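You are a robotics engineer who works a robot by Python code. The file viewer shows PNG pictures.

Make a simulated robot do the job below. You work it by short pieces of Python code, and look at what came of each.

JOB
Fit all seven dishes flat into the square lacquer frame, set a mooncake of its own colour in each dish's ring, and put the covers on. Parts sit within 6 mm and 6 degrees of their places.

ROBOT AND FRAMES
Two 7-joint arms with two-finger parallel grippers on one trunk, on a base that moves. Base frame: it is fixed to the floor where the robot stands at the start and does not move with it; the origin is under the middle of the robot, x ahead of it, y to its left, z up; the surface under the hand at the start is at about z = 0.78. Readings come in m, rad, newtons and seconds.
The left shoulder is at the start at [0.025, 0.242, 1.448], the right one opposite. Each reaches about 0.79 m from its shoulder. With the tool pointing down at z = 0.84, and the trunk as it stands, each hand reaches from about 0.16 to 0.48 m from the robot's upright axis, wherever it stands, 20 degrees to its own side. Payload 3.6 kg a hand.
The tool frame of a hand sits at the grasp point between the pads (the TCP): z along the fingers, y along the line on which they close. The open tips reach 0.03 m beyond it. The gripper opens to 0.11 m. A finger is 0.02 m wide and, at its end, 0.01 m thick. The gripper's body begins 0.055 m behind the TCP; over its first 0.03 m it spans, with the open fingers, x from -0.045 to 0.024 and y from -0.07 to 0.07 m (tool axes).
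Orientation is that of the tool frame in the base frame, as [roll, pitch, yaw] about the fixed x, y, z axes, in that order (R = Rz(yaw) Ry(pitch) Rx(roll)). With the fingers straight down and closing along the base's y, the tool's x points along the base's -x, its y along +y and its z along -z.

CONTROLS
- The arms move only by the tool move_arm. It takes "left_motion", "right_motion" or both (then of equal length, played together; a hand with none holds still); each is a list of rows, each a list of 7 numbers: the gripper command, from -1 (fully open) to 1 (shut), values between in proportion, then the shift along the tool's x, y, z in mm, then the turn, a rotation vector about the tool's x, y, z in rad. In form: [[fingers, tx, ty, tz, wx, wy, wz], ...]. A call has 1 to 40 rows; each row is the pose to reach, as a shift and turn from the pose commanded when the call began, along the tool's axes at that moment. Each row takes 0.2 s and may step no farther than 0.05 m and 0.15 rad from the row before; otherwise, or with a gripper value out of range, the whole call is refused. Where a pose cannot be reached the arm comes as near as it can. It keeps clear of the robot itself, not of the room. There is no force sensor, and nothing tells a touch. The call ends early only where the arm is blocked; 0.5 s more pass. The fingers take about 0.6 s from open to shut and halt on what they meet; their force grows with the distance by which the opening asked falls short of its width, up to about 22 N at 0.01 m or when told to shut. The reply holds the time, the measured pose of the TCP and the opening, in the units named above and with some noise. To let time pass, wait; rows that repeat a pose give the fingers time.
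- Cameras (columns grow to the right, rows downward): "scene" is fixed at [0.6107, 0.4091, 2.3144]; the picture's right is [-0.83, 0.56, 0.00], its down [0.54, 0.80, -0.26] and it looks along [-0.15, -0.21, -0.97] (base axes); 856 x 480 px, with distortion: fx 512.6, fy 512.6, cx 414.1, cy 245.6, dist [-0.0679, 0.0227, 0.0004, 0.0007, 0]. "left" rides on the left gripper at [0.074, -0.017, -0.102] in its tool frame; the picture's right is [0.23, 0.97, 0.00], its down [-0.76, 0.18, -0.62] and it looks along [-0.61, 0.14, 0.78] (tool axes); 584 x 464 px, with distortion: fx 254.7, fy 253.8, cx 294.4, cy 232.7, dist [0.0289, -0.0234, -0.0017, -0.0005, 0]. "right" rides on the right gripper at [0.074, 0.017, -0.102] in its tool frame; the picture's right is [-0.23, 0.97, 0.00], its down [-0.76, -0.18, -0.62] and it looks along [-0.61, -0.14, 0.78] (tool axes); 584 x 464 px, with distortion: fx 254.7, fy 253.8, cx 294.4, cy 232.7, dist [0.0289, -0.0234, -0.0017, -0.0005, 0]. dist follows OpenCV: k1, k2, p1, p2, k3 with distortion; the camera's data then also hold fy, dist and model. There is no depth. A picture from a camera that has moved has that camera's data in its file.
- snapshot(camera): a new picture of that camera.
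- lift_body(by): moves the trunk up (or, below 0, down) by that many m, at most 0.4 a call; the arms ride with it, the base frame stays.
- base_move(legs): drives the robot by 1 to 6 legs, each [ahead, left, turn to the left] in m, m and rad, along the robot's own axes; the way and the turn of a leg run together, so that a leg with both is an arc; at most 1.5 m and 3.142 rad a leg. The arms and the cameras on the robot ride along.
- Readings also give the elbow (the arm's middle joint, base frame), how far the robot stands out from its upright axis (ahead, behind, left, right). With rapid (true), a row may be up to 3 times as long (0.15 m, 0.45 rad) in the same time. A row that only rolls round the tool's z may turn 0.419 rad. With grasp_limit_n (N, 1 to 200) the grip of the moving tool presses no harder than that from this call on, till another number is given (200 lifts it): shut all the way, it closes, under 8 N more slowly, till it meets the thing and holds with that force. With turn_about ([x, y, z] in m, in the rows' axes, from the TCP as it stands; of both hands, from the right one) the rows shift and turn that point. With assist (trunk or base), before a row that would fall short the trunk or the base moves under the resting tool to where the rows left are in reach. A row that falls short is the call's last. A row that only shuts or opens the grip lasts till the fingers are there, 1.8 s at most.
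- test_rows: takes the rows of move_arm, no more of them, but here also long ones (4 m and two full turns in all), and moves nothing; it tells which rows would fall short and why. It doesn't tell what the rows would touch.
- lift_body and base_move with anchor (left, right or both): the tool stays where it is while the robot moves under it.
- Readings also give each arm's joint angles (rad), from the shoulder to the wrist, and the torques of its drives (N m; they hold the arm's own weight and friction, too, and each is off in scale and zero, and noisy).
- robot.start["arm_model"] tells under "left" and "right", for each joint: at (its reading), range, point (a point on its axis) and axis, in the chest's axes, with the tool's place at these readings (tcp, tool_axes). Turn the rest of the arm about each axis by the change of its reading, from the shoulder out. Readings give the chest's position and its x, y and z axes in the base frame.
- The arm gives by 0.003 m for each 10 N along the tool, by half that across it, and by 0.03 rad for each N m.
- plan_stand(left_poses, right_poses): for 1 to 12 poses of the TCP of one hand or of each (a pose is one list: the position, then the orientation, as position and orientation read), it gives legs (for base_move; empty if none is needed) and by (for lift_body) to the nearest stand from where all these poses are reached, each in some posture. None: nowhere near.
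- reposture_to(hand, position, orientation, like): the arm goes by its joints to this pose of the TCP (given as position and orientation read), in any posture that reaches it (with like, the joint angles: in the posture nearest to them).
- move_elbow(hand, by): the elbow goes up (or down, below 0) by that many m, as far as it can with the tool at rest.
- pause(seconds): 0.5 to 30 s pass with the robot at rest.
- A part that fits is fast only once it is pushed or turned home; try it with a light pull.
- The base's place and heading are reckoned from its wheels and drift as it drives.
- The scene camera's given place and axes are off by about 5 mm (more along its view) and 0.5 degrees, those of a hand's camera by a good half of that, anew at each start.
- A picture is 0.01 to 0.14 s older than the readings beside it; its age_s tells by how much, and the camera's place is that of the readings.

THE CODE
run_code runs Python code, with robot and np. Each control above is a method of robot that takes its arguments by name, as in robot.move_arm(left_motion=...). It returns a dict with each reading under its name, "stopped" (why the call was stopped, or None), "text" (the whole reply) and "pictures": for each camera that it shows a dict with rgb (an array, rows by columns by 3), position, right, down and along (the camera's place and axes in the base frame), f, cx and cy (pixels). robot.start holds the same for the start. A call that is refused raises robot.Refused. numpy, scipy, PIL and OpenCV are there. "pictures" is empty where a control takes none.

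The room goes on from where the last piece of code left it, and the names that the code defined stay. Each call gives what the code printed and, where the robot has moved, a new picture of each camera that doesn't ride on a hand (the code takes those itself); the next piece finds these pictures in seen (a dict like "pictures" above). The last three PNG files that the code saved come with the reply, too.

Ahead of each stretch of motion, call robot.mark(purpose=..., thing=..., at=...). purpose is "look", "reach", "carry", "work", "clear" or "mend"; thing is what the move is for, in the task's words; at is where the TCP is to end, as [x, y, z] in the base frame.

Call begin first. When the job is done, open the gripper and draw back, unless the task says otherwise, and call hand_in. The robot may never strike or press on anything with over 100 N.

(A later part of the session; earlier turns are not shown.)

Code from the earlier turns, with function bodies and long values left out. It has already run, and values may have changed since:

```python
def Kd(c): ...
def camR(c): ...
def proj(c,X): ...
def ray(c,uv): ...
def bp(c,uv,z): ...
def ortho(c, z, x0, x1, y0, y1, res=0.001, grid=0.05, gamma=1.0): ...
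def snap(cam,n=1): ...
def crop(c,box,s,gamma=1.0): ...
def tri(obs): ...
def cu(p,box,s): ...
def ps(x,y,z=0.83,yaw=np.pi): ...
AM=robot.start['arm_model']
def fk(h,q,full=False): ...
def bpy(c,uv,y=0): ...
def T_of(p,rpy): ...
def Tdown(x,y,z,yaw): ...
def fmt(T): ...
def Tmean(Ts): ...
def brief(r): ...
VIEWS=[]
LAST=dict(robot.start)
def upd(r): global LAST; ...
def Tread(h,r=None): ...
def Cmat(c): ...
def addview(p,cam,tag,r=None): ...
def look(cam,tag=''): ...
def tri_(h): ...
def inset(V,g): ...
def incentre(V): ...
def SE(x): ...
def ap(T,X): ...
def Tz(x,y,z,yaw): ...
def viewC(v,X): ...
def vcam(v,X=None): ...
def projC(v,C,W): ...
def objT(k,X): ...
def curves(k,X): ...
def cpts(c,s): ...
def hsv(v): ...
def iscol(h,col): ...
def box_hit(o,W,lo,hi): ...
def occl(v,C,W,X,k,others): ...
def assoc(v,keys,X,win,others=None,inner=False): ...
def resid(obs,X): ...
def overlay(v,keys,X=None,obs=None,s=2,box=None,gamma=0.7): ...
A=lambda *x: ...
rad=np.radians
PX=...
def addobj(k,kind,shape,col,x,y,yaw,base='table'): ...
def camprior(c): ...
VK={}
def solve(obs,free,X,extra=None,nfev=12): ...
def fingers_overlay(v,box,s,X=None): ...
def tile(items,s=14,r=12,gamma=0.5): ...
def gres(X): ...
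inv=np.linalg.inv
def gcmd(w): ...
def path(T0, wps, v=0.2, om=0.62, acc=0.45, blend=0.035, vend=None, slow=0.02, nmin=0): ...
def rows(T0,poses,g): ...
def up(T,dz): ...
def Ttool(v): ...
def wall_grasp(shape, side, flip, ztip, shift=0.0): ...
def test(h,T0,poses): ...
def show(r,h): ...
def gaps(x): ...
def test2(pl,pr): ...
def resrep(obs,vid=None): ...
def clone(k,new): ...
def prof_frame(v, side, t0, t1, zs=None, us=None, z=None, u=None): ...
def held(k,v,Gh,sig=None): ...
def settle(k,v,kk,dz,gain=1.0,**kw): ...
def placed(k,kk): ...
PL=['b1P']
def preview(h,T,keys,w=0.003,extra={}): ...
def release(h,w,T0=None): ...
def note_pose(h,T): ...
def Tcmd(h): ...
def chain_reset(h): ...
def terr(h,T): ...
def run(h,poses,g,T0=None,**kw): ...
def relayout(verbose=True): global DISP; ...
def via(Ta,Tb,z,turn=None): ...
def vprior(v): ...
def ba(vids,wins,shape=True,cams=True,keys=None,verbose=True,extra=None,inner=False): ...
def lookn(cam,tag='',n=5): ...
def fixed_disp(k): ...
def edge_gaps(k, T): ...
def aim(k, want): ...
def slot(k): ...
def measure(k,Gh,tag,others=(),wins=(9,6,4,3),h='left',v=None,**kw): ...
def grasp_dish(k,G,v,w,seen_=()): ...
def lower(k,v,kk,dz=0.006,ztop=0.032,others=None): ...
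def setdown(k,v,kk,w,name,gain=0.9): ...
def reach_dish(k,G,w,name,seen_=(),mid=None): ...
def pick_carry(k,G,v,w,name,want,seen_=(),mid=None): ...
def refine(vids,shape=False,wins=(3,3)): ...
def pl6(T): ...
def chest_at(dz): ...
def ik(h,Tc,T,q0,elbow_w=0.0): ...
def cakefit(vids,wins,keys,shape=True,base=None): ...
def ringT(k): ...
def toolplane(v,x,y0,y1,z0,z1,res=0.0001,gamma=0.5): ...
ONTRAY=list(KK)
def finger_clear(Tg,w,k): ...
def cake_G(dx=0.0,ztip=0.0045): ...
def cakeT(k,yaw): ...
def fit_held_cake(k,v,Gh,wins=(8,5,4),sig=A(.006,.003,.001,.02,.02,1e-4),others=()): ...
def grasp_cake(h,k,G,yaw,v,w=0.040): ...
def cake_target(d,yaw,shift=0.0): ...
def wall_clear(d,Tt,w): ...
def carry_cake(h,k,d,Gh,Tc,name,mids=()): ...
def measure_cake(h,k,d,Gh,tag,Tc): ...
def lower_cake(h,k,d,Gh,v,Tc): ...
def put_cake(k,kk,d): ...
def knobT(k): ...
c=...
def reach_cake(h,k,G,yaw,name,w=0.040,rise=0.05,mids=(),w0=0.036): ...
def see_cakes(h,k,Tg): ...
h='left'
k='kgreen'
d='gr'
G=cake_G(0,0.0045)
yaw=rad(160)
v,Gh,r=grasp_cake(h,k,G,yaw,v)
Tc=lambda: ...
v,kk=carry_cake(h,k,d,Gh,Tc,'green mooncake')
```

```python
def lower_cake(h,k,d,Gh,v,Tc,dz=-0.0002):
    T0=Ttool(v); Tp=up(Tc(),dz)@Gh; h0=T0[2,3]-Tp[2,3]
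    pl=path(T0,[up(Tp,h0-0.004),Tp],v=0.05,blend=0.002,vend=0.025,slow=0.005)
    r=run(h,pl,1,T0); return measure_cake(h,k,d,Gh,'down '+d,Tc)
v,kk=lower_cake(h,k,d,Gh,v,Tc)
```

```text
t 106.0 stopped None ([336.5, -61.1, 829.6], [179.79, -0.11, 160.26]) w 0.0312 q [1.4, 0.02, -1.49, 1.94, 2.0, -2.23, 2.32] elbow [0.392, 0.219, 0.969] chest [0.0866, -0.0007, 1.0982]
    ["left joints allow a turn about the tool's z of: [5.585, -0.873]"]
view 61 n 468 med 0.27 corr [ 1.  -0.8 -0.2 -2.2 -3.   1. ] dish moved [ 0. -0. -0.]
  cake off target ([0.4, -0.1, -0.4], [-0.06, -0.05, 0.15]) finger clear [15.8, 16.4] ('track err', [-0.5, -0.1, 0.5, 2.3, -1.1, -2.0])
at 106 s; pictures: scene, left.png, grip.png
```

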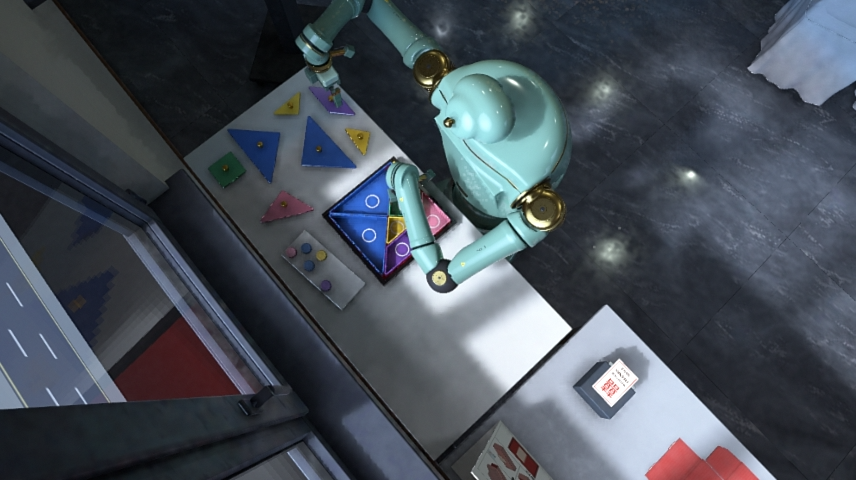

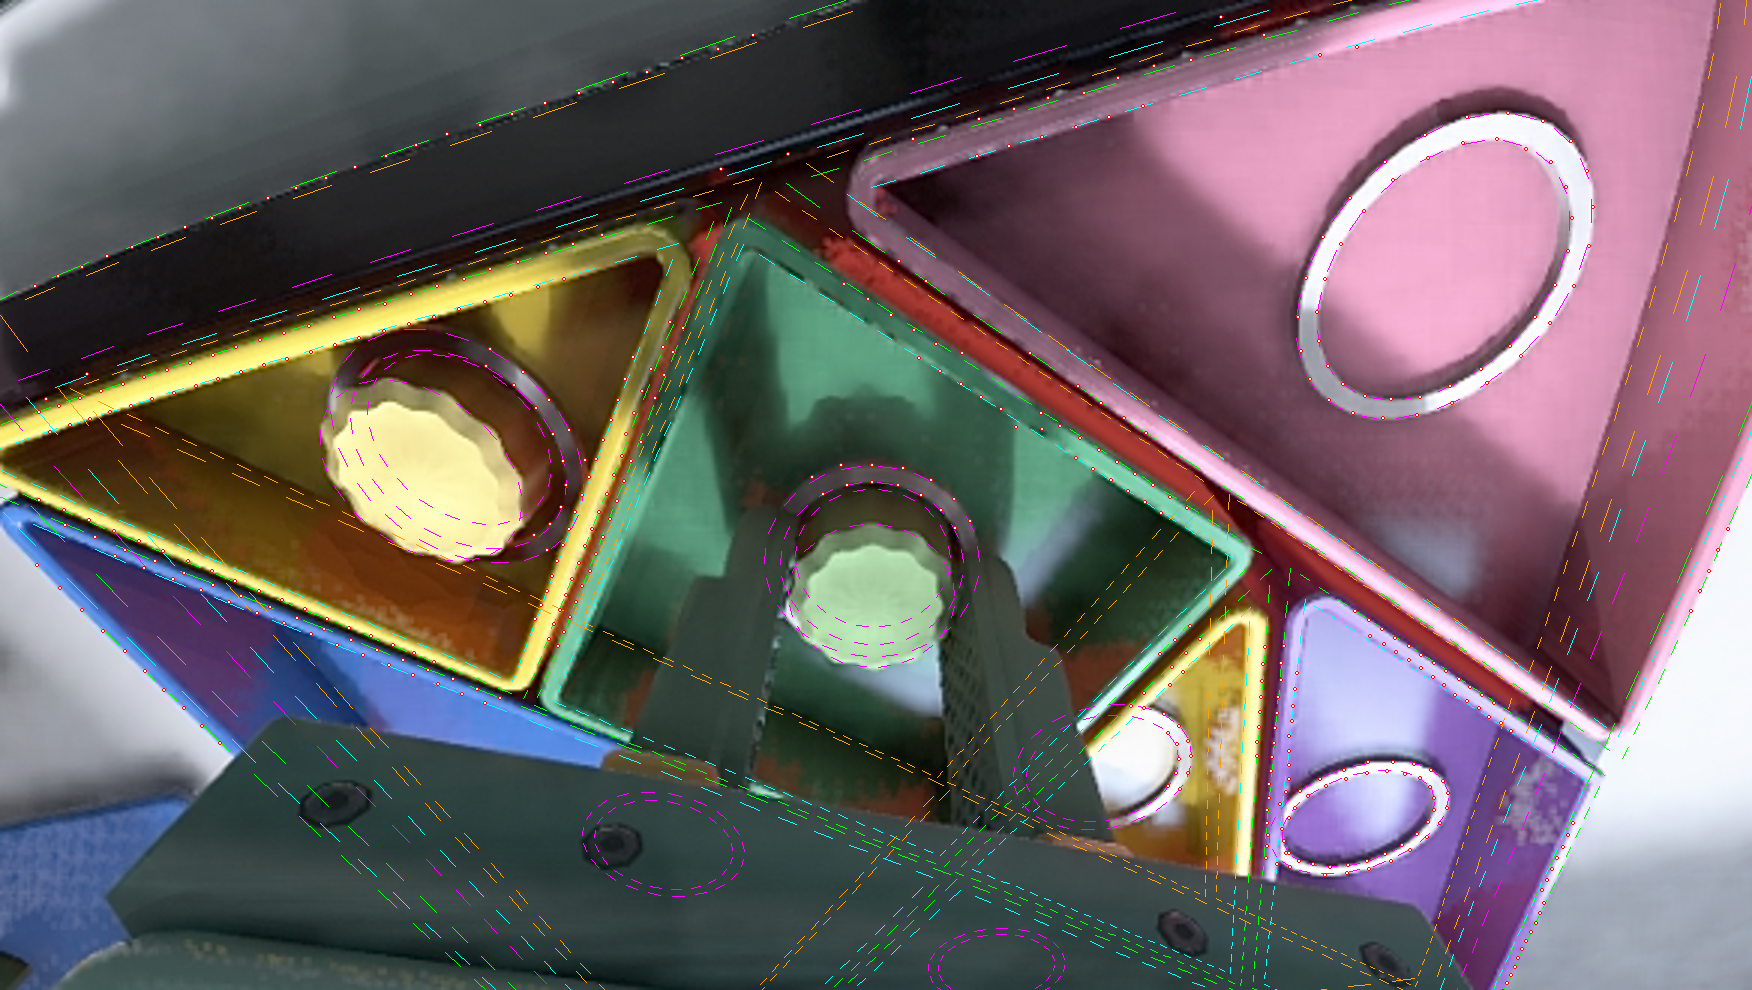

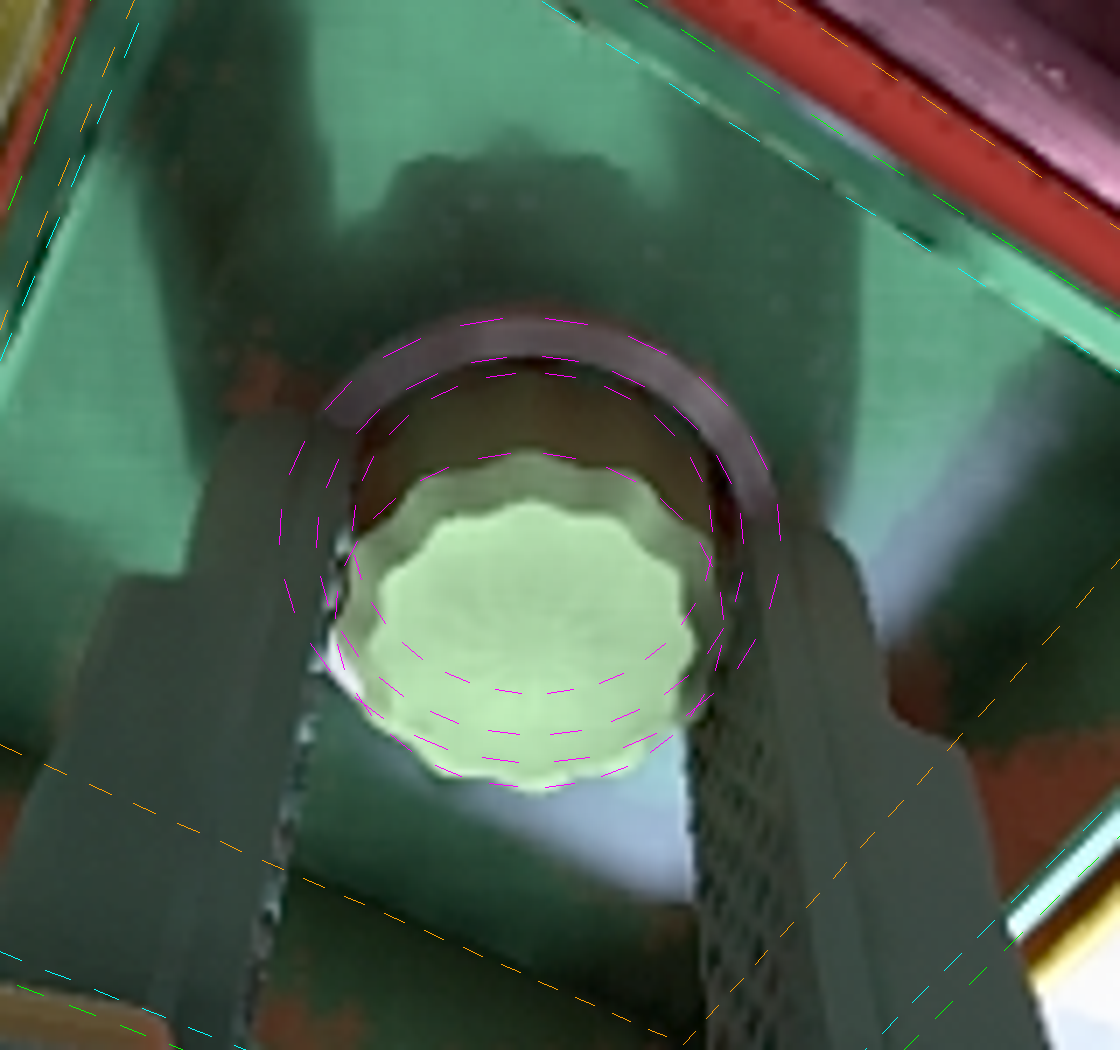

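```python
PARK=Tdown(0.34,0.27,0.93,rad(170))
robot.mark(purpose='clear',thing='green mooncake',at=PARK[:3,3].tolist())
r=release(h,0.040); put_cake(k,kk,d)
v=lookn(h,'released green'); VK[v['id']]=['F']+PL
a=overlay(v,[k,d+'P'],s=7,box=(215,110,375,260)); a.save('grip.png')
vs=lookn('scene','before base move',8)
crop(vs,(380,100,600,300),6,0.6).save('scene.png')
print([(i,VIEWS[i]['tag'],round(np.degrees(VIEWS[i]['r'][VIEWS[i]['cam']+'_orientation'][2]))) for i in range(len(VIEWS)) if VIEWS[i]['cam']!='scene'])
```

```text
t 106.6 stopped None ([336.7, -61.3, 829.4], [179.79, -0.11, 160.26]) w 0.0398 q [1.4, 0.02, -1.49, 1.94, 2.0, -2.23, 2.32] elbow [0.392, 0.219, 0.969] chest [0.0862, -0.0007, 1.0983]
    ["left joints allow a turn about the tool's z of: [5.585, -0.873]"]
[(0, 'start', -180), (1, 'start', 180), (3, 'low', 180), (4, 'low', 180), (6, 'hover b1', 142), (7, 'aside', -180), (9, 'grip b1', 145), (10, 'hover slot b1', -127), (11, 'low b1', -127), (12, 'down b1', -128), (13, 'released b1', -128), (14, 'hover b2', -128), (15, 'grip b2', -127), (16, 'hover slot b2', -127), (17, 'low b2', -128), (18, 'down b2', -128), (19, 'released b2', -128), (21, 'hover y1', 136), (22, 'grip y1', 138), (23, 'hover slot y1', 142), (24, 'low y1', 143), (25, 'down y1', 142), (26, 'released y1', 142), (27, 'hover gr', 99), (28, 'grip gr', 100), (29, 'hover slot gr', 143), (30, 'low gr', 143), (31, 'down gr', 143), (32, 'released gr', 143), (33, 'hover y2', 174), (34, 'grip y2', 175), (35, 'hover slot y2', -173), (36, 'low y2', -172), (37, 'down y2', -172), (38, 'released y2', -172), (39, 'hover pk', -173), (40, 'grip pk', -172), (41, 'hover slot pk', -172), (42, 'low pk', -172), (43, 'down pk', -172), (44, 'released pk', -173), (45, 'wait pu', -92), (47, 'hover pu', -79), (48, 'grip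 pu', -79), (49, 'hover slot pu', -173), (50, 'low pu', -173), (51, 'down pu', -172), (52, 'released pu', -173), (53, 'hover kyelB', 165), (54, 'grip kyelB', 165), (55, 'hover ring y1', -173), (56, 'down y1', -173), (57, 'released yelB', -173), (58, 'hover kgreen', 160), (59, 'grip kgreen', 160), (60, 'hover ring gr', 160), (61, 'down gr', 160), (62, 'released green', 160)]
at 107 s; pictures: scene, grip.png, scene.png
```

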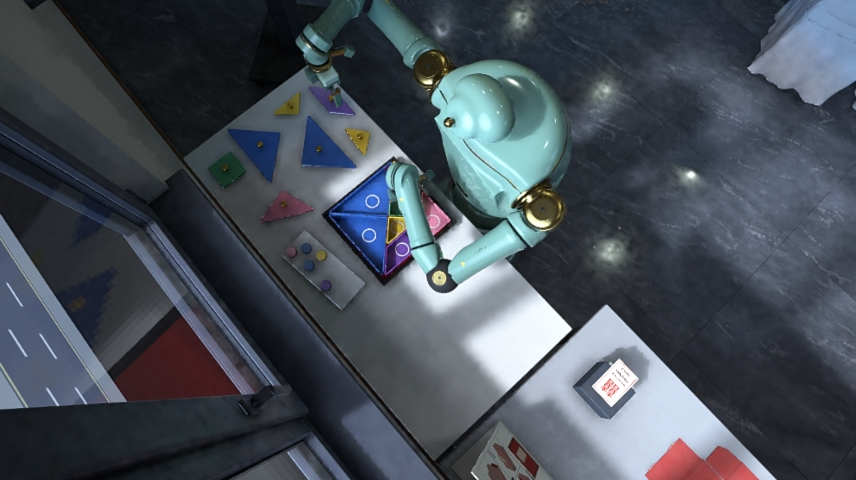

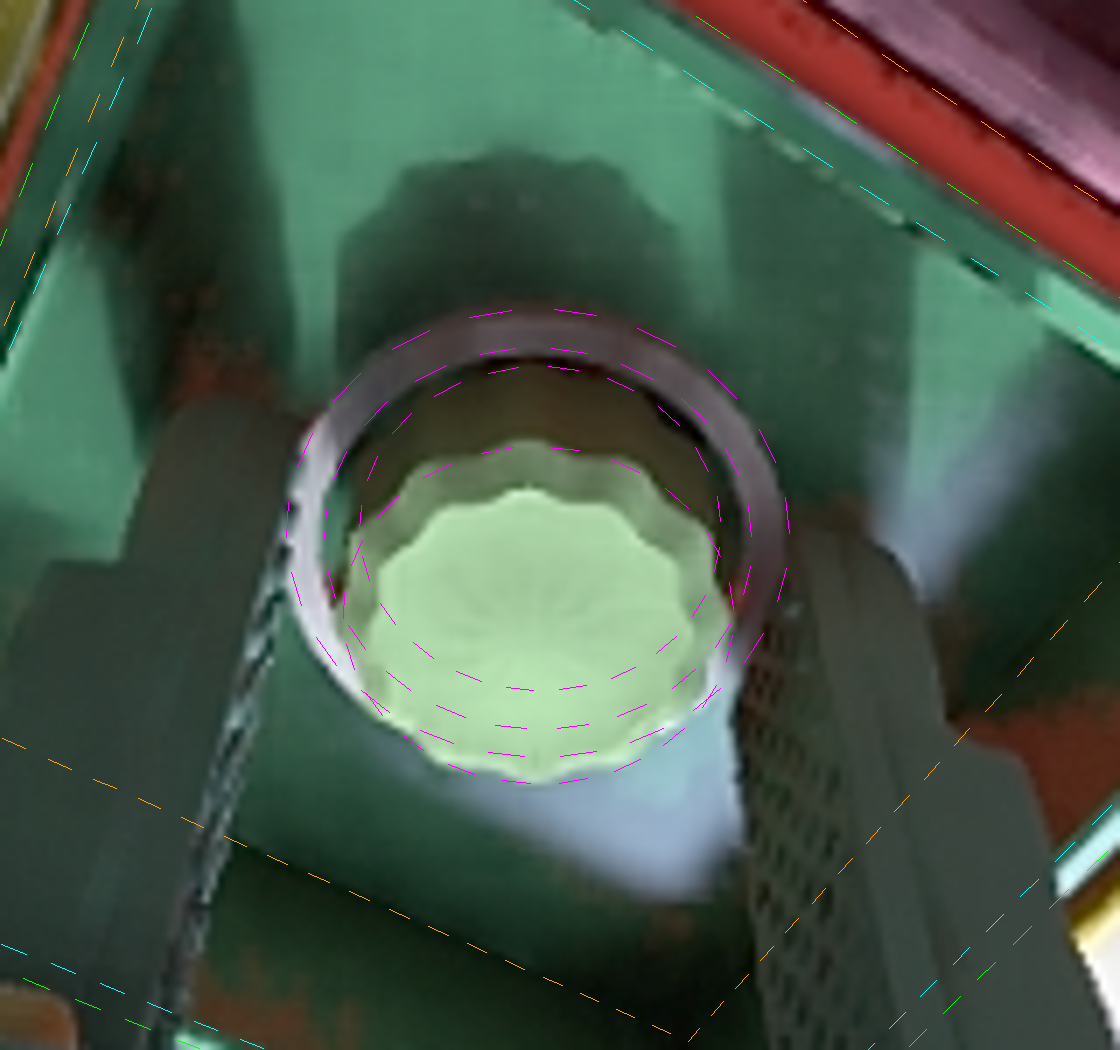

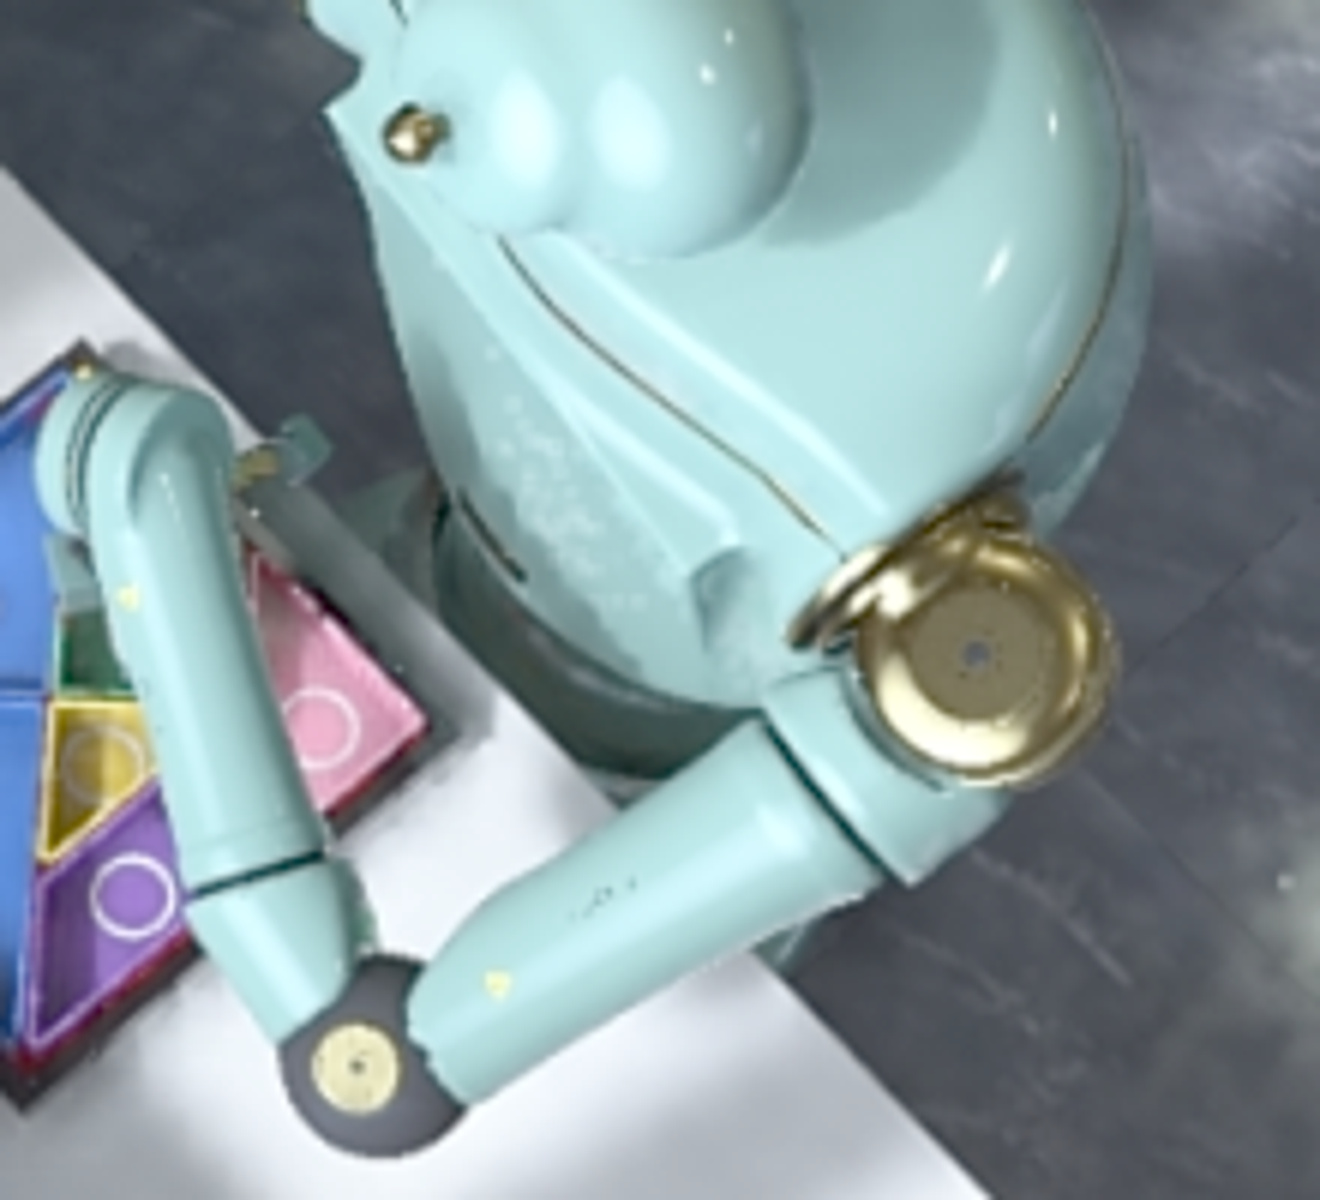

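```python
print(np.round(AM['right']['range'],2).tolist())
T0r=Tread('right'); print(fmt(T0r))
def seq_cakes():
    S=[]
    for k_,d_,y0,y1_,dx in [('kblueA','b1',195,195,0),('kpink','pk',180,180,0),('kblueB','b2',180,180,0),('kyelA','y2',140,97.7,0.006),('kpurple','pu',150,116,0)]:
        G_=cake_G(dx,0.005); Tg=cakeT(k_,rad(y0))@G_; Tp=cake_target(d_,rad(y1_))@G_
        S.append((k_,[up(Tg,.06),Tg,up(Tg,.06),up(Tp,.06),Tp,up(Tp,.06)]))
    return S
def test_stand(x,y,th,S,T0=T0r):
    B=inv(Tz(x,y,0,rad(th)))
    for n,ps in S:
        tt=robot.test_rows(right_motion=rows(T0,[B@p for p in ps],0)); tt=tt['text'] if isinstance(tt,dict) else tt
        print(n,tt[:230])
test_stand(0.02,-0.12,22,seq_cakes())
for k_ in ONTRAY: print(k_,[(y_,round(finger_clear(cakeT(k_,rad(y_))@cake_G(),0.04,k_)*1000)) for y_ in range(90,271,15)])
for d_ in ['pu','y2','pk']: print(d_,[(y_,wall_clear(d_,cake_target(d_,rad(y_))@cake_G(),0.038)) for y_ in range(90,271,15)])
```

```text
[[-1.15, 2.97], [-0.4, 2.57], [-2.57, 2.57], [0.03, 2.51], [-2.86, 2.86], [-2.86, 2.86], [-3.0, 3.0]]
([359.9, -419.9, 1028.0], [-179.91, -0.06, 179.97])
kblueA right hand would fall short: row 6 (row 6: the arm would meet the other arm; short by 0.018 m and 0.0 rad; the last pose is in reach with the trunk moved by 0.05 m; with assist the robot looks for a place from which the rows are i
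kpink right hand would fall short: row 4, 5, 6 (row 4: the arm would meet the other arm; short by 0.227 m and 0.0 rad; the last pose is in reach with the trunk moved by -0.1 m; with assist the robot looks for a place from which the rows
kblueB right hand would fall short: row 4, 5, 6 (row 4: the arm would meet the other arm; short by 0.016 m and 0.0 rad; the last pose is in reach with the trunk moved by -0.05 m; with assist the robot looks for a place from which the row
kyelA right hand would fall short: row 4, 5, 6 (row 4: the arm would meet the other arm; short by 0.06 m and 0.175 rad; the last pose is in reach with the trunk moved by -0.15 m; with assist the robot looks for a place from which the ro
kpurple right hand would fall short: row 4, 5, 6 (row 4: the arm would meet the other arm; short by 0.025 m and 0.052 rad; the last pose is in reach with the trunk moved by 0.05 m; with assist the robot looks for a place from which the ro
kpink [(90, 3), (105, 6), (120, 12), (135, 19), (150, 25), (165, 28), (180, 23), (195, 17), (210, 9), (225, 4), (240, 4), (255, 5), (270, 3)]
kblueA [(90, 3), (105, 6), (120, 12), (135, 8), (150, 9), (165, 9), (180, 8), (195, 6), (210, 7), (225, 4), (240, 4), (255, 5), (270, 3)]
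kblueB [(90, 3), (105, 2), (120, 2), (135, 6), (150, 9), (165, 9), (180, 8), (195, 12), (210, 18), (225, 12), (240, 5), (255, 1), (270, 3)]
kyelA [(90, 3), (105, 2), (120, 2), (135, 6), (150, 13), (165, 13), (180, 8), (195, 6), (210, 7), (225, 6), (240, 5), (255, 1), (270, 3)]
kpurple [(90, 56), (105, 55), (120, 50), (135, 43), (150, 38), (165, 35), (180, 36), (195, 36), (210, 35), (225, 38), (240, 43), (255, 50), (270, 56)]
pu [(90, [14.4, 14.4]), (105, [16.1, 16.1]), (120, [9.4, 9.4]), (135, [4.2, 4.2]), (150, [0.6, 0.6]), (165, [-0.9, -0.9]), (180, [-0.4, -0.4]), (195, [-0.3, -0.3]), (210, [-0.9, -0.9]), (225, [0.6, 0.6]), (240, [4.0, 4.0]), (255, [9.3, 9.3]), (270, [14.4, 14.4])]
y2 [(90, [-5.2, -1.5]), (105, [-1.7, -5.1]), (120, [3.5, -6.6]), (135, [-1.5, -6.1]), (150, [-5.1, -6.1]), (165, [-6.6, -6.7]), (180, [-6.1, -5.2]), (195, [-6.1, -5.1]), (210, [-6.7, -6.6]), (225, [-5.2, -6.1]), (240, [-1.7, -6.1]), (255, [3.5, -6.7]), (270, [-1.5, -5.2])]
pk [(90, [6.3, 5.4]), (105, [9.8, 5.4]), (120, [15.0, 4.8]), (135, [9.9, 6.3]), (150, [6.3, 9.8]), (165, [4.8, 15.0]), (180, [5.4, 9.9]), (195, [5.4, 6.3]), (210, [4.8, 4.8]), (225, [6.3, 5.4]), (240, [6.3, 5.4]), (255, [4.8, 4.8]), (270, [5.4, 6.3])]
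at 107 s; pictures: scene
```

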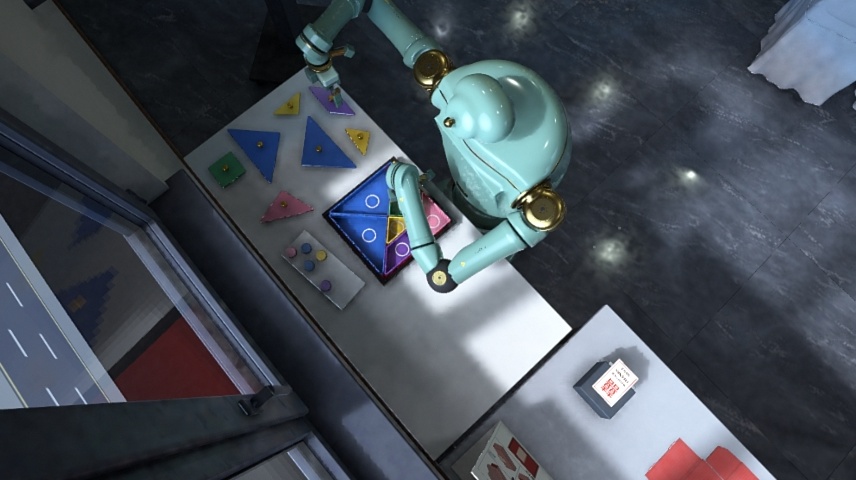

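```python
h='left'; T0=Tcmd(h)
PARK=Tdown(0.37,0.33,0.92,rad(170))
robot.mark(purpose='clear',thing='green mooncake',at=PARK[:3,3].tolist())
pl=path(T0,[up(T0,0.065),PARK],v=0.24,blend=0.03); tt=test(h,T0,pl); print(len(pl),tt); assert 'every' in tt
r=run(h,pl,gcmd(0.040),T0)
test_stand(0.02,-0.12,22,seq_cakes())
vs=lookn('scene','left parked',8); vr=lookn('right','right parked',8)
crop(vr,(0,0,584,464),3,0.7).save('right.png')
```

```text
12 every row is in reach
t 109.5 stopped None ([369.0, 330.9, 922.5], [-179.79, -0.0, 169.82]) w 0.0398 q [1.29, 1.4, -0.94, 2.37, 2.33, -2.12, 1.5] elbow [0.179, 0.546, 1.073] chest [0.087, 0.0014, 1.0982]
    ["left joints allow a turn about the tool's z of: [5.061, -1.571]"]
kblueA every row is in reach
kpink every row is in reach
kblueB every row is in reach
kyelA right hand would fall short: row 5 (row 5: joint 3, 7 at its end (1 is at the shoulder); short by 0.027 m and 0.0 rad; another posture of the arm reaches the last pose; with assist the robot looks for a place from which the rows a
kpurple every row is in reach
at 109 s; pictures: scene, right.png
```

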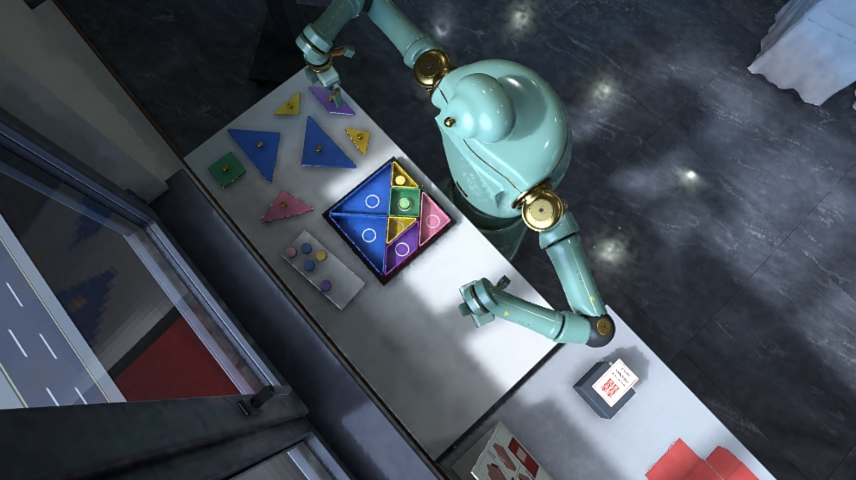

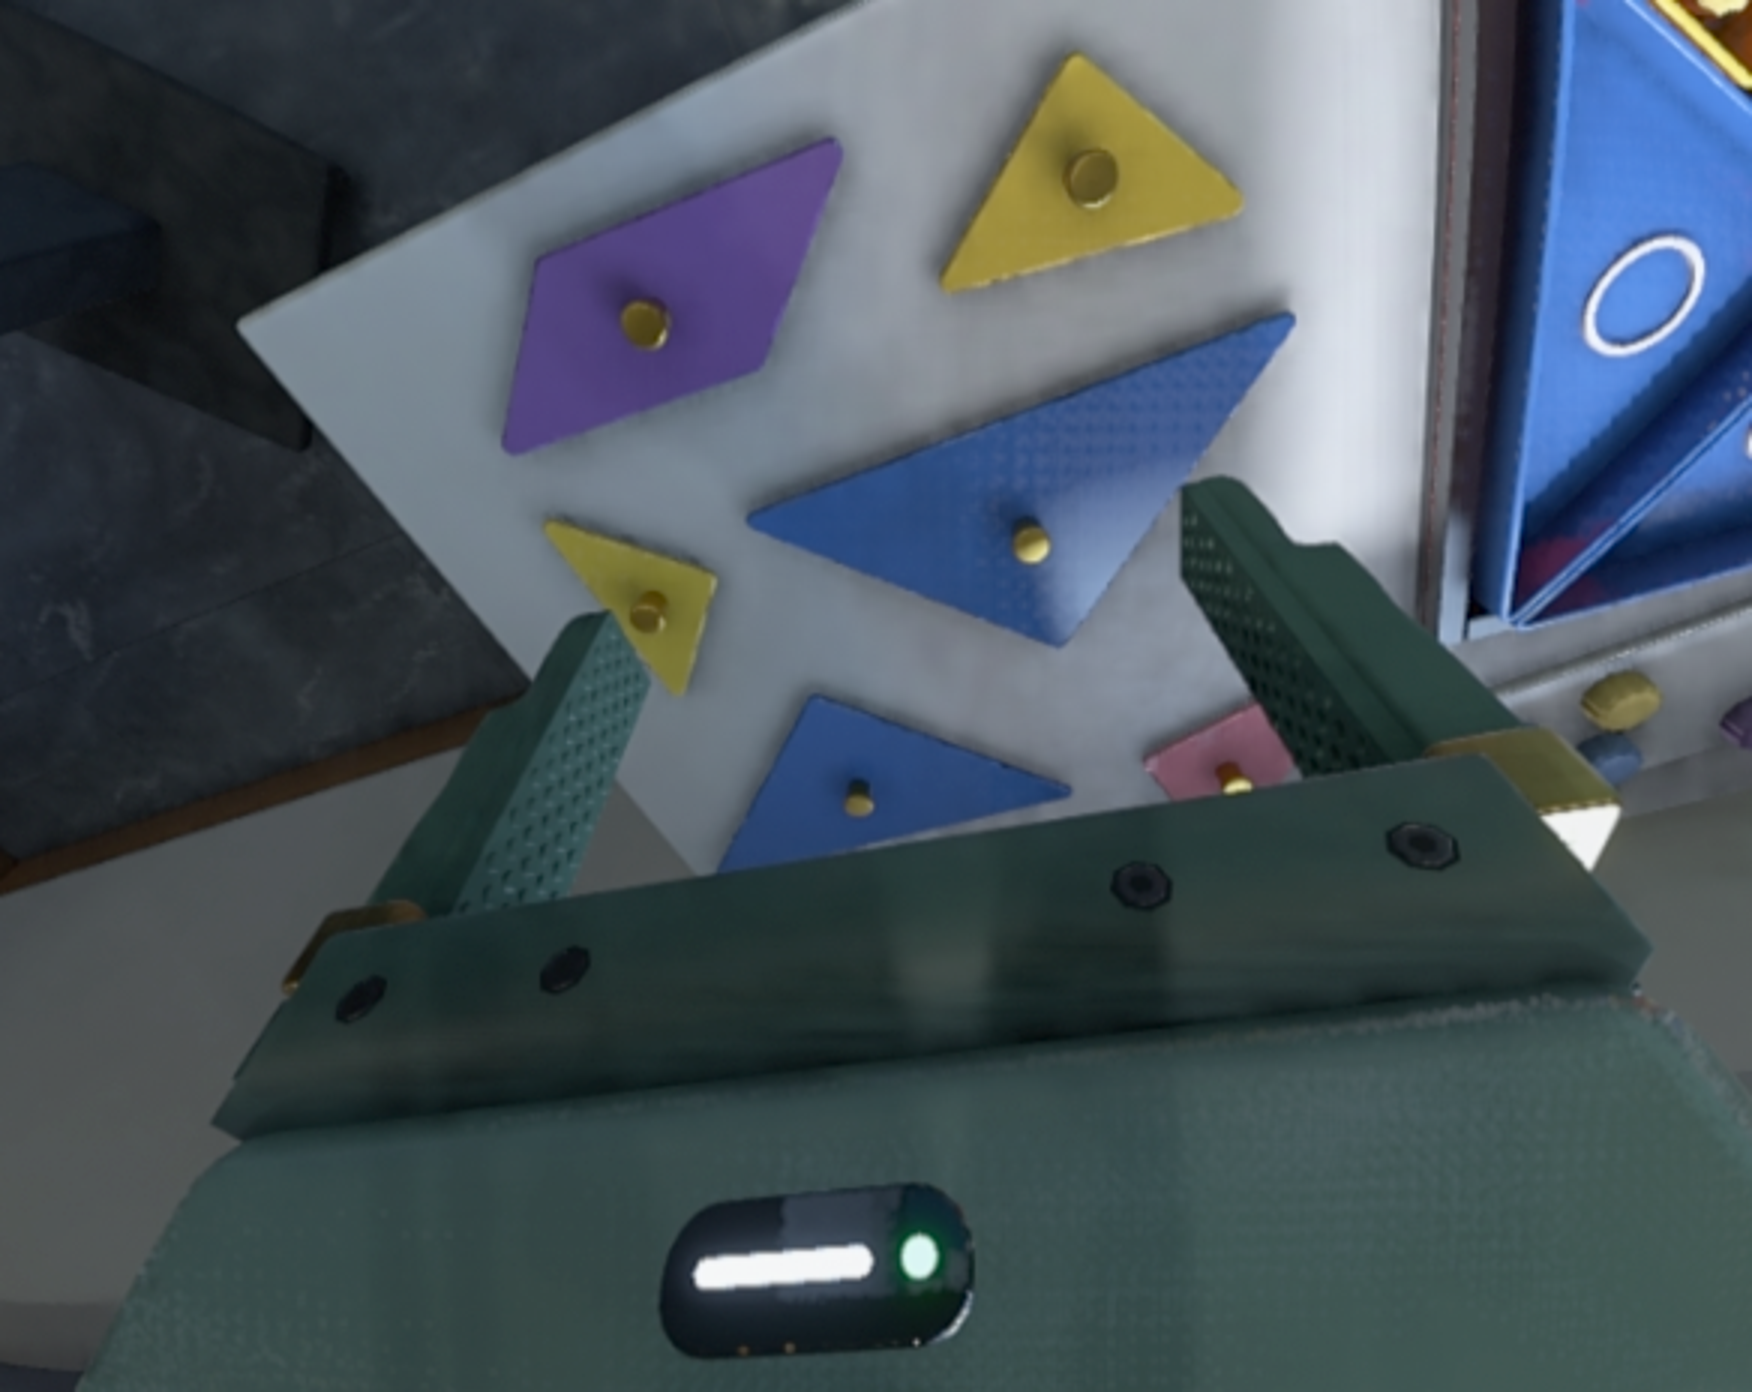

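```python
for i in (47,48,53,54,58,59,64):
    rr=VIEWS[i]['r']; hh=VIEWS[i]['cam']; print(i,np.round(rr[hh+'_position'],3),round(np.degrees(rr[hh+'_orientation'][2])),rr['stands out'],np.round(rr[hh+'_elbow'],3))
c=vcam(vs)
print('post base',bp(c,[[250,80],[330,70],[262,25],[292,55]],0.0).round(2))
print('post top at z=1',bp(c,[[268,0],[292,0]],1.0).round(2),bp(c,[[268,0],[292,0]],0.6).round(2))
crop(vs,(200,0,400,130),6,0.45).save('scene.png')
def seq_cakes():
    S=[]
    for k_,d_,y0,y1_,dx in [('kblueA','b1',170,195,0),('kpink','pk',175,170,0),('kblueB','b2',200,200,0),('kyelA','y2',260,277.7,-0.006),('kpurple','pu',250,280,0)]:
        G_=cake_G(dx,0.005); Tg=cakeT(k_,rad(y0))@G_; Tp=cake_target(d_,rad(y1_))@G_
        S.append((k_,[up(Tg,.06),Tg,up(Tg,.06),up(Tp,.06),Tp,up(Tp,.06)]))
    return S
test_stand(0.02,-0.12,22,seq_cakes())
def seq_cov(L):
    S=[]
    for k_,d_,y0,turn in L:
        p=knobT(k_)[:3,3]; q=ringT(d_)[:3,3]; Tg=Tdown(p[0],p[1],0.821,rad(y0)); Tp=Tdown(q[0],q[1],0.857,rad(y0+turn))
        S.append((k_,[up(Tg,.06),Tg,up(Tg,.085),up(Tp,.05),Tp,up(Tp,.05)]))
    return S
test_stand(0.02,-0.12,22,seq_cov([('cgr','gr',180,46.6),('cpk','pk',260,-107),('cbB','b2',190,2.5),('cbA','b1',160,90),('cyB','y2',150,177),('cyB','y1',250,-93),('cpu','pu',150,93),('cyA','y2',160,97)]))
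```

```text
47 [0.629 0.394 0.857] -79 [0.69, 0.27, 0.5, 0.619] [0.342 0.426 1.008]
48 [0.627 0.396 0.825] -79 [0.687, 0.27, 0.499, 0.619] [0.343 0.428 0.995]
53 [0.617 0.04  0.849] 165 [0.669, 0.27, 0.308, 0.619] [0.397 0.222 0.984]
54 [0.62  0.039 0.823] 165 [0.671, 0.27, 0.307, 0.619] [0.394 0.215 0.972]
58 [ 0.626 -0.012  0.852] 160 [0.679, 0.27, 0.303, 0.619] [0.401 0.17  1.022]
59 [ 0.629 -0.014  0.822] 160 [0.68, 0.27, 0.304, 0.619] [0.397 0.161 1.014]
Traceback (most recent call last):
  File "code81", line 2, in <module>
    rr=VIEWS[i]['r']; hh=VIEWS[i]['cam']; print(i,np.round(rr[hh+'_position'],3),round(np.degrees(rr[hh+'_orientation'][2])),rr['stands out'],np.round(rr[hh+'_elbow'],3))
                                                           ~~^^^^^^^^^^^^^^^^
KeyError: 'scene_position'
at 109 s; pictures: none, as the robot has not moved
```

```python
c=vcam(vs)
print('post base',bp(c,[[250,80],[330,70],[262,25],[292,55]],0.0).round(2))
print('post top at z=1',bp(c,[[268,0],[292,0]],1.0).round(2),bp(c,[[268,0],[292,0]],0.6).round(2))
crop(vs,(200,0,400,130),6,0.45).save('scene.png')
def seq_cakes():
    S=[]
    for k_,d_,y0,y1_,dx in [('kblueA','b1',170,195,0),('kpink','pk',175,170,0),('kblueB','b2',200,200,0),('kyelA','y2',260,277.7,-0.006),('kpurple','pu',250,280,0)]:
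        G_=cake_G(dx,0.005); Tg=cakeT(k_,rad(y0))@G_; Tp=cake_target(d_,rad(y1_))@G_
        S.append((k_,[up(Tg,.06),Tg,up(Tg,.06),up(Tp,.06),Tp,up(Tp,.06)]))
    return S
test_stand(0.02,-0.12,22,seq_cakes())
def seq_cov(L):
    S=[]
    for k_,d_,y0,turn in L:
        p=knobT(k_)[:3,3]; q=ringT(d_)[:3,3]; Tg=Tdown(p[0],p[1],0.821,rad(y0)); Tp=Tdown(q[0],q[1],0.857,rad(y0+turn))
        S.append((k_,[up(Tg,.06),Tg,up(Tg,.085),up(Tp,.05),Tp,up(Tp,.05)]))
    return S
test_stand(0.02,-0.12,22,seq_cov([('cgr','gr',180,46.6),('cpk','pk',260,-107),('cbB','b2',190,2.5),('cbA','b1',160,90),('cyB','y2',150,177),('cyB','y1',250,-93),('cpu','pu',150,93),('cyA','y2',160,97)]))
```

```text
post base [[ 0.47 -1.33  0.  ]
 [ 0.1  -1.14  0.  ]
 [ 0.25 -1.59  0.  ]
 [ 0.21 -1.33  0.  ]]
post top at z=1 [[ 0.35 -0.8   1.  ]
 [ 0.29 -0.76  1.  ]] [[ 0.27 -1.17  0.6 ]
 [ 0.19 -1.11  0.6 ]]
kblueA every row is in reach
kpink every row is in reach
kblueB every row is in reach
kyelA every row is in reach
kpurple every row is in reach
cgr right hand would fall short: row 5 (row 5: the arm would meet the robot's body; short by 0.032 m and 0.0 rad; another posture of the arm reaches the last pose; with assist the robot looks for a place from which the rows are in rea
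cpk every row is in reach
cbB every row is in reach
cbA right hand would fall short: row 4 (row 4: joint 4 at its end (1 is at the shoulder); short by 0.191 m and 1.187 rad; another posture of the arm reaches the last pose; with assist the robot looks for a place from which the rows ar
cyB right hand would fall short: row 4 (row 4: joint 4 at its end (1 is at the shoulder); short by 0.373 m and 2.059 rad; another posture of the arm reaches the last pose; with assist the robot looks for a place from which the rows ar
cyB right hand would fall short: row 4, 5, 6 (row 4: joint 4 at its end (1 is at the shoulder); short by 0.324 m and 1.134 rad; the last pose is in reach with the trunk moved by 0.1 m; with assist the robot looks for a place from whic
cpu right hand would fall short: row 1, 3, 4, 5, 6 (row 1: joint 4 at its end (1 is at the shoulder); short by 0.058 m and 0.192 rad; another posture of the arm reaches the last pose; with assist the robot looks for a place from which
cyA right hand would fall short: row 1, 2, 3, 4, 5, 6 (row 1: joint 4 at its end (1 is at the shoulder); short by 0.144 m and 0.436 rad; another posture of the arm reaches the last pose; with assist the robot looks for a place from wh
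at 109 s; pictures: scene, scene.png
```

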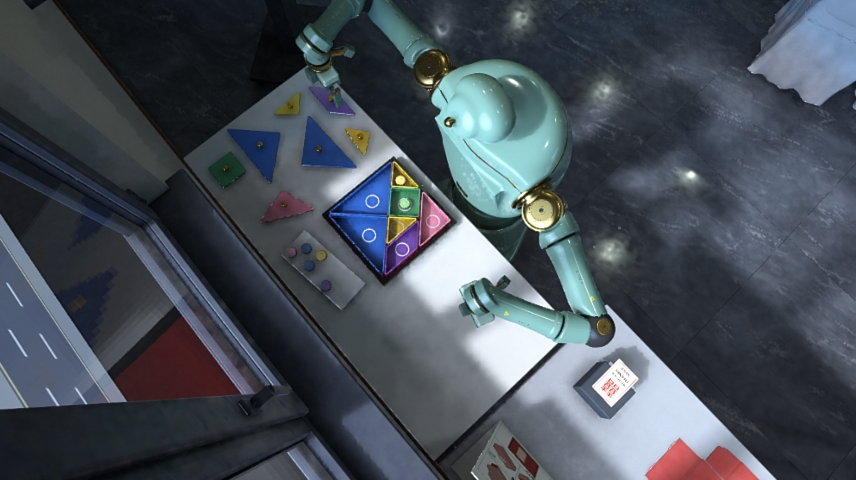

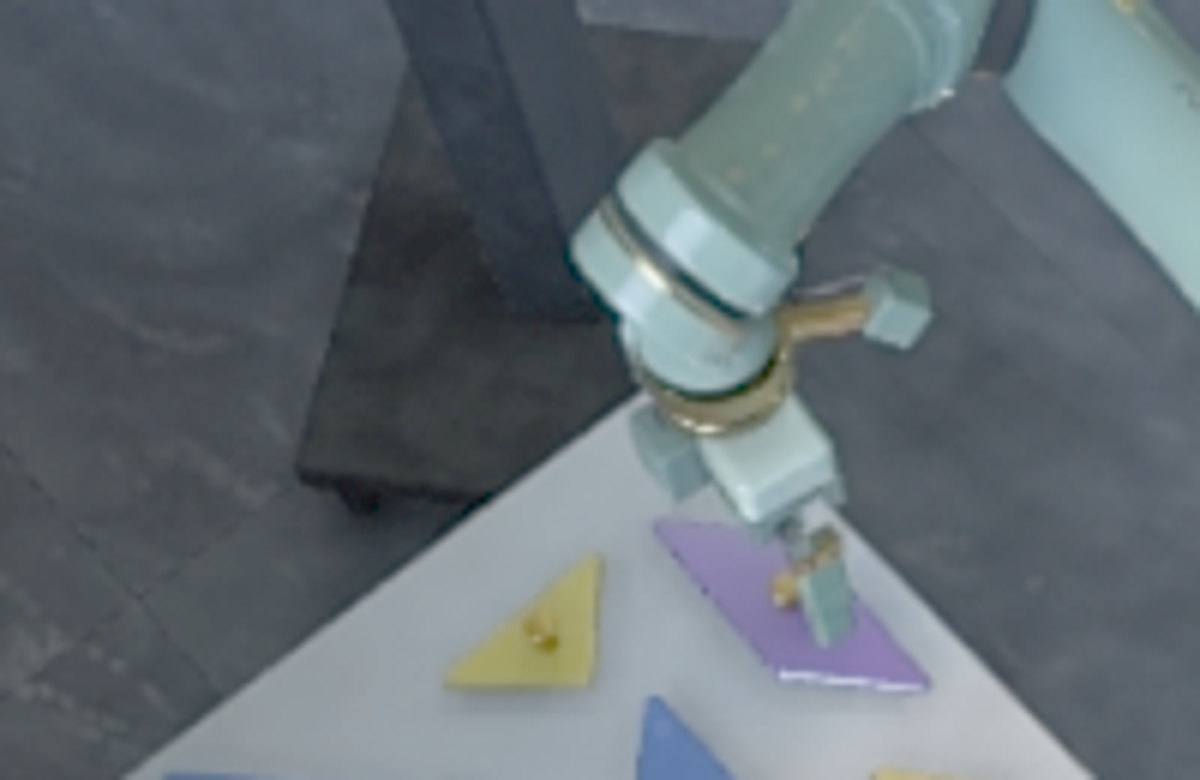

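```python
print(LAST['robot x, y, heading'])
Tg=cakeT('kblueA',rad(170))@cake_G(0,0.005)
robot.mark(purpose='reach',thing='blue mooncake',at=Tg[:3,3].tolist())
r=upd(robot.base_move(legs=[[-0.002,-0.122,0.384]]))
print(r['text'])
vr2=lookn('right','after base move',8); vl2=lookn('left','after base move',8); vs2=lookn('scene','after base move',8)
overlay(vr2,['F','cbA','cbB','cpk','cgr','cyA','cyB','cpu']+PL+ONTRAY,s=3).save('right.png')
overlay(vl2,['F']+PL+ONTRAY,s=2).save('left.png')
```

```text
[-0.0009, -0.0004, -0.001]
time: 111.1
left_position: [0.2438, 0.3238, 0.922]
left_orientation: [-3.138, -0.002, -2.943]
left_width: 0.0398
left_joint angles: [1.293, 1.401, -0.942, 2.375, 2.327, -2.117, 1.501]
left_joint torques: [5.36, 3.46, 5.25, -1.05, -0.03, -0.11, 0.11]
left_elbow: [-0.0124, 0.4544, 1.0728]
right_position: [0.5091, -0.3756, 1.0289]
right_orientation: [-3.141, -0.002, -2.767]
right_width: 0.11
right_joint angles: [1.349, 1.585, -0.66, 2.164, 2.836, -2.515, 1.628]
right_joint torques: [6.81, 7.21, 4.79, -1.38, -0.06, 0.17, 0.07]
right_elbow: [0.3417, -0.5874, 1.108]
trunk travel left (down, up): [-0.212, 0.551]
robot x, y, heading: [0.0223, -0.1172, 0.37]
stands out: [0.424, 0.296, 0.615, 0.618]
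chest position: [0.1006, -0.087, 1.0986]
chest axes: [[0.9037, 0.3557, -0.2382], [-0.3664, 0.9305, -0.0006], [0.2214, 0.0878, 0.9712]]
at 111 s; pictures: scene, right.png, left.png
```

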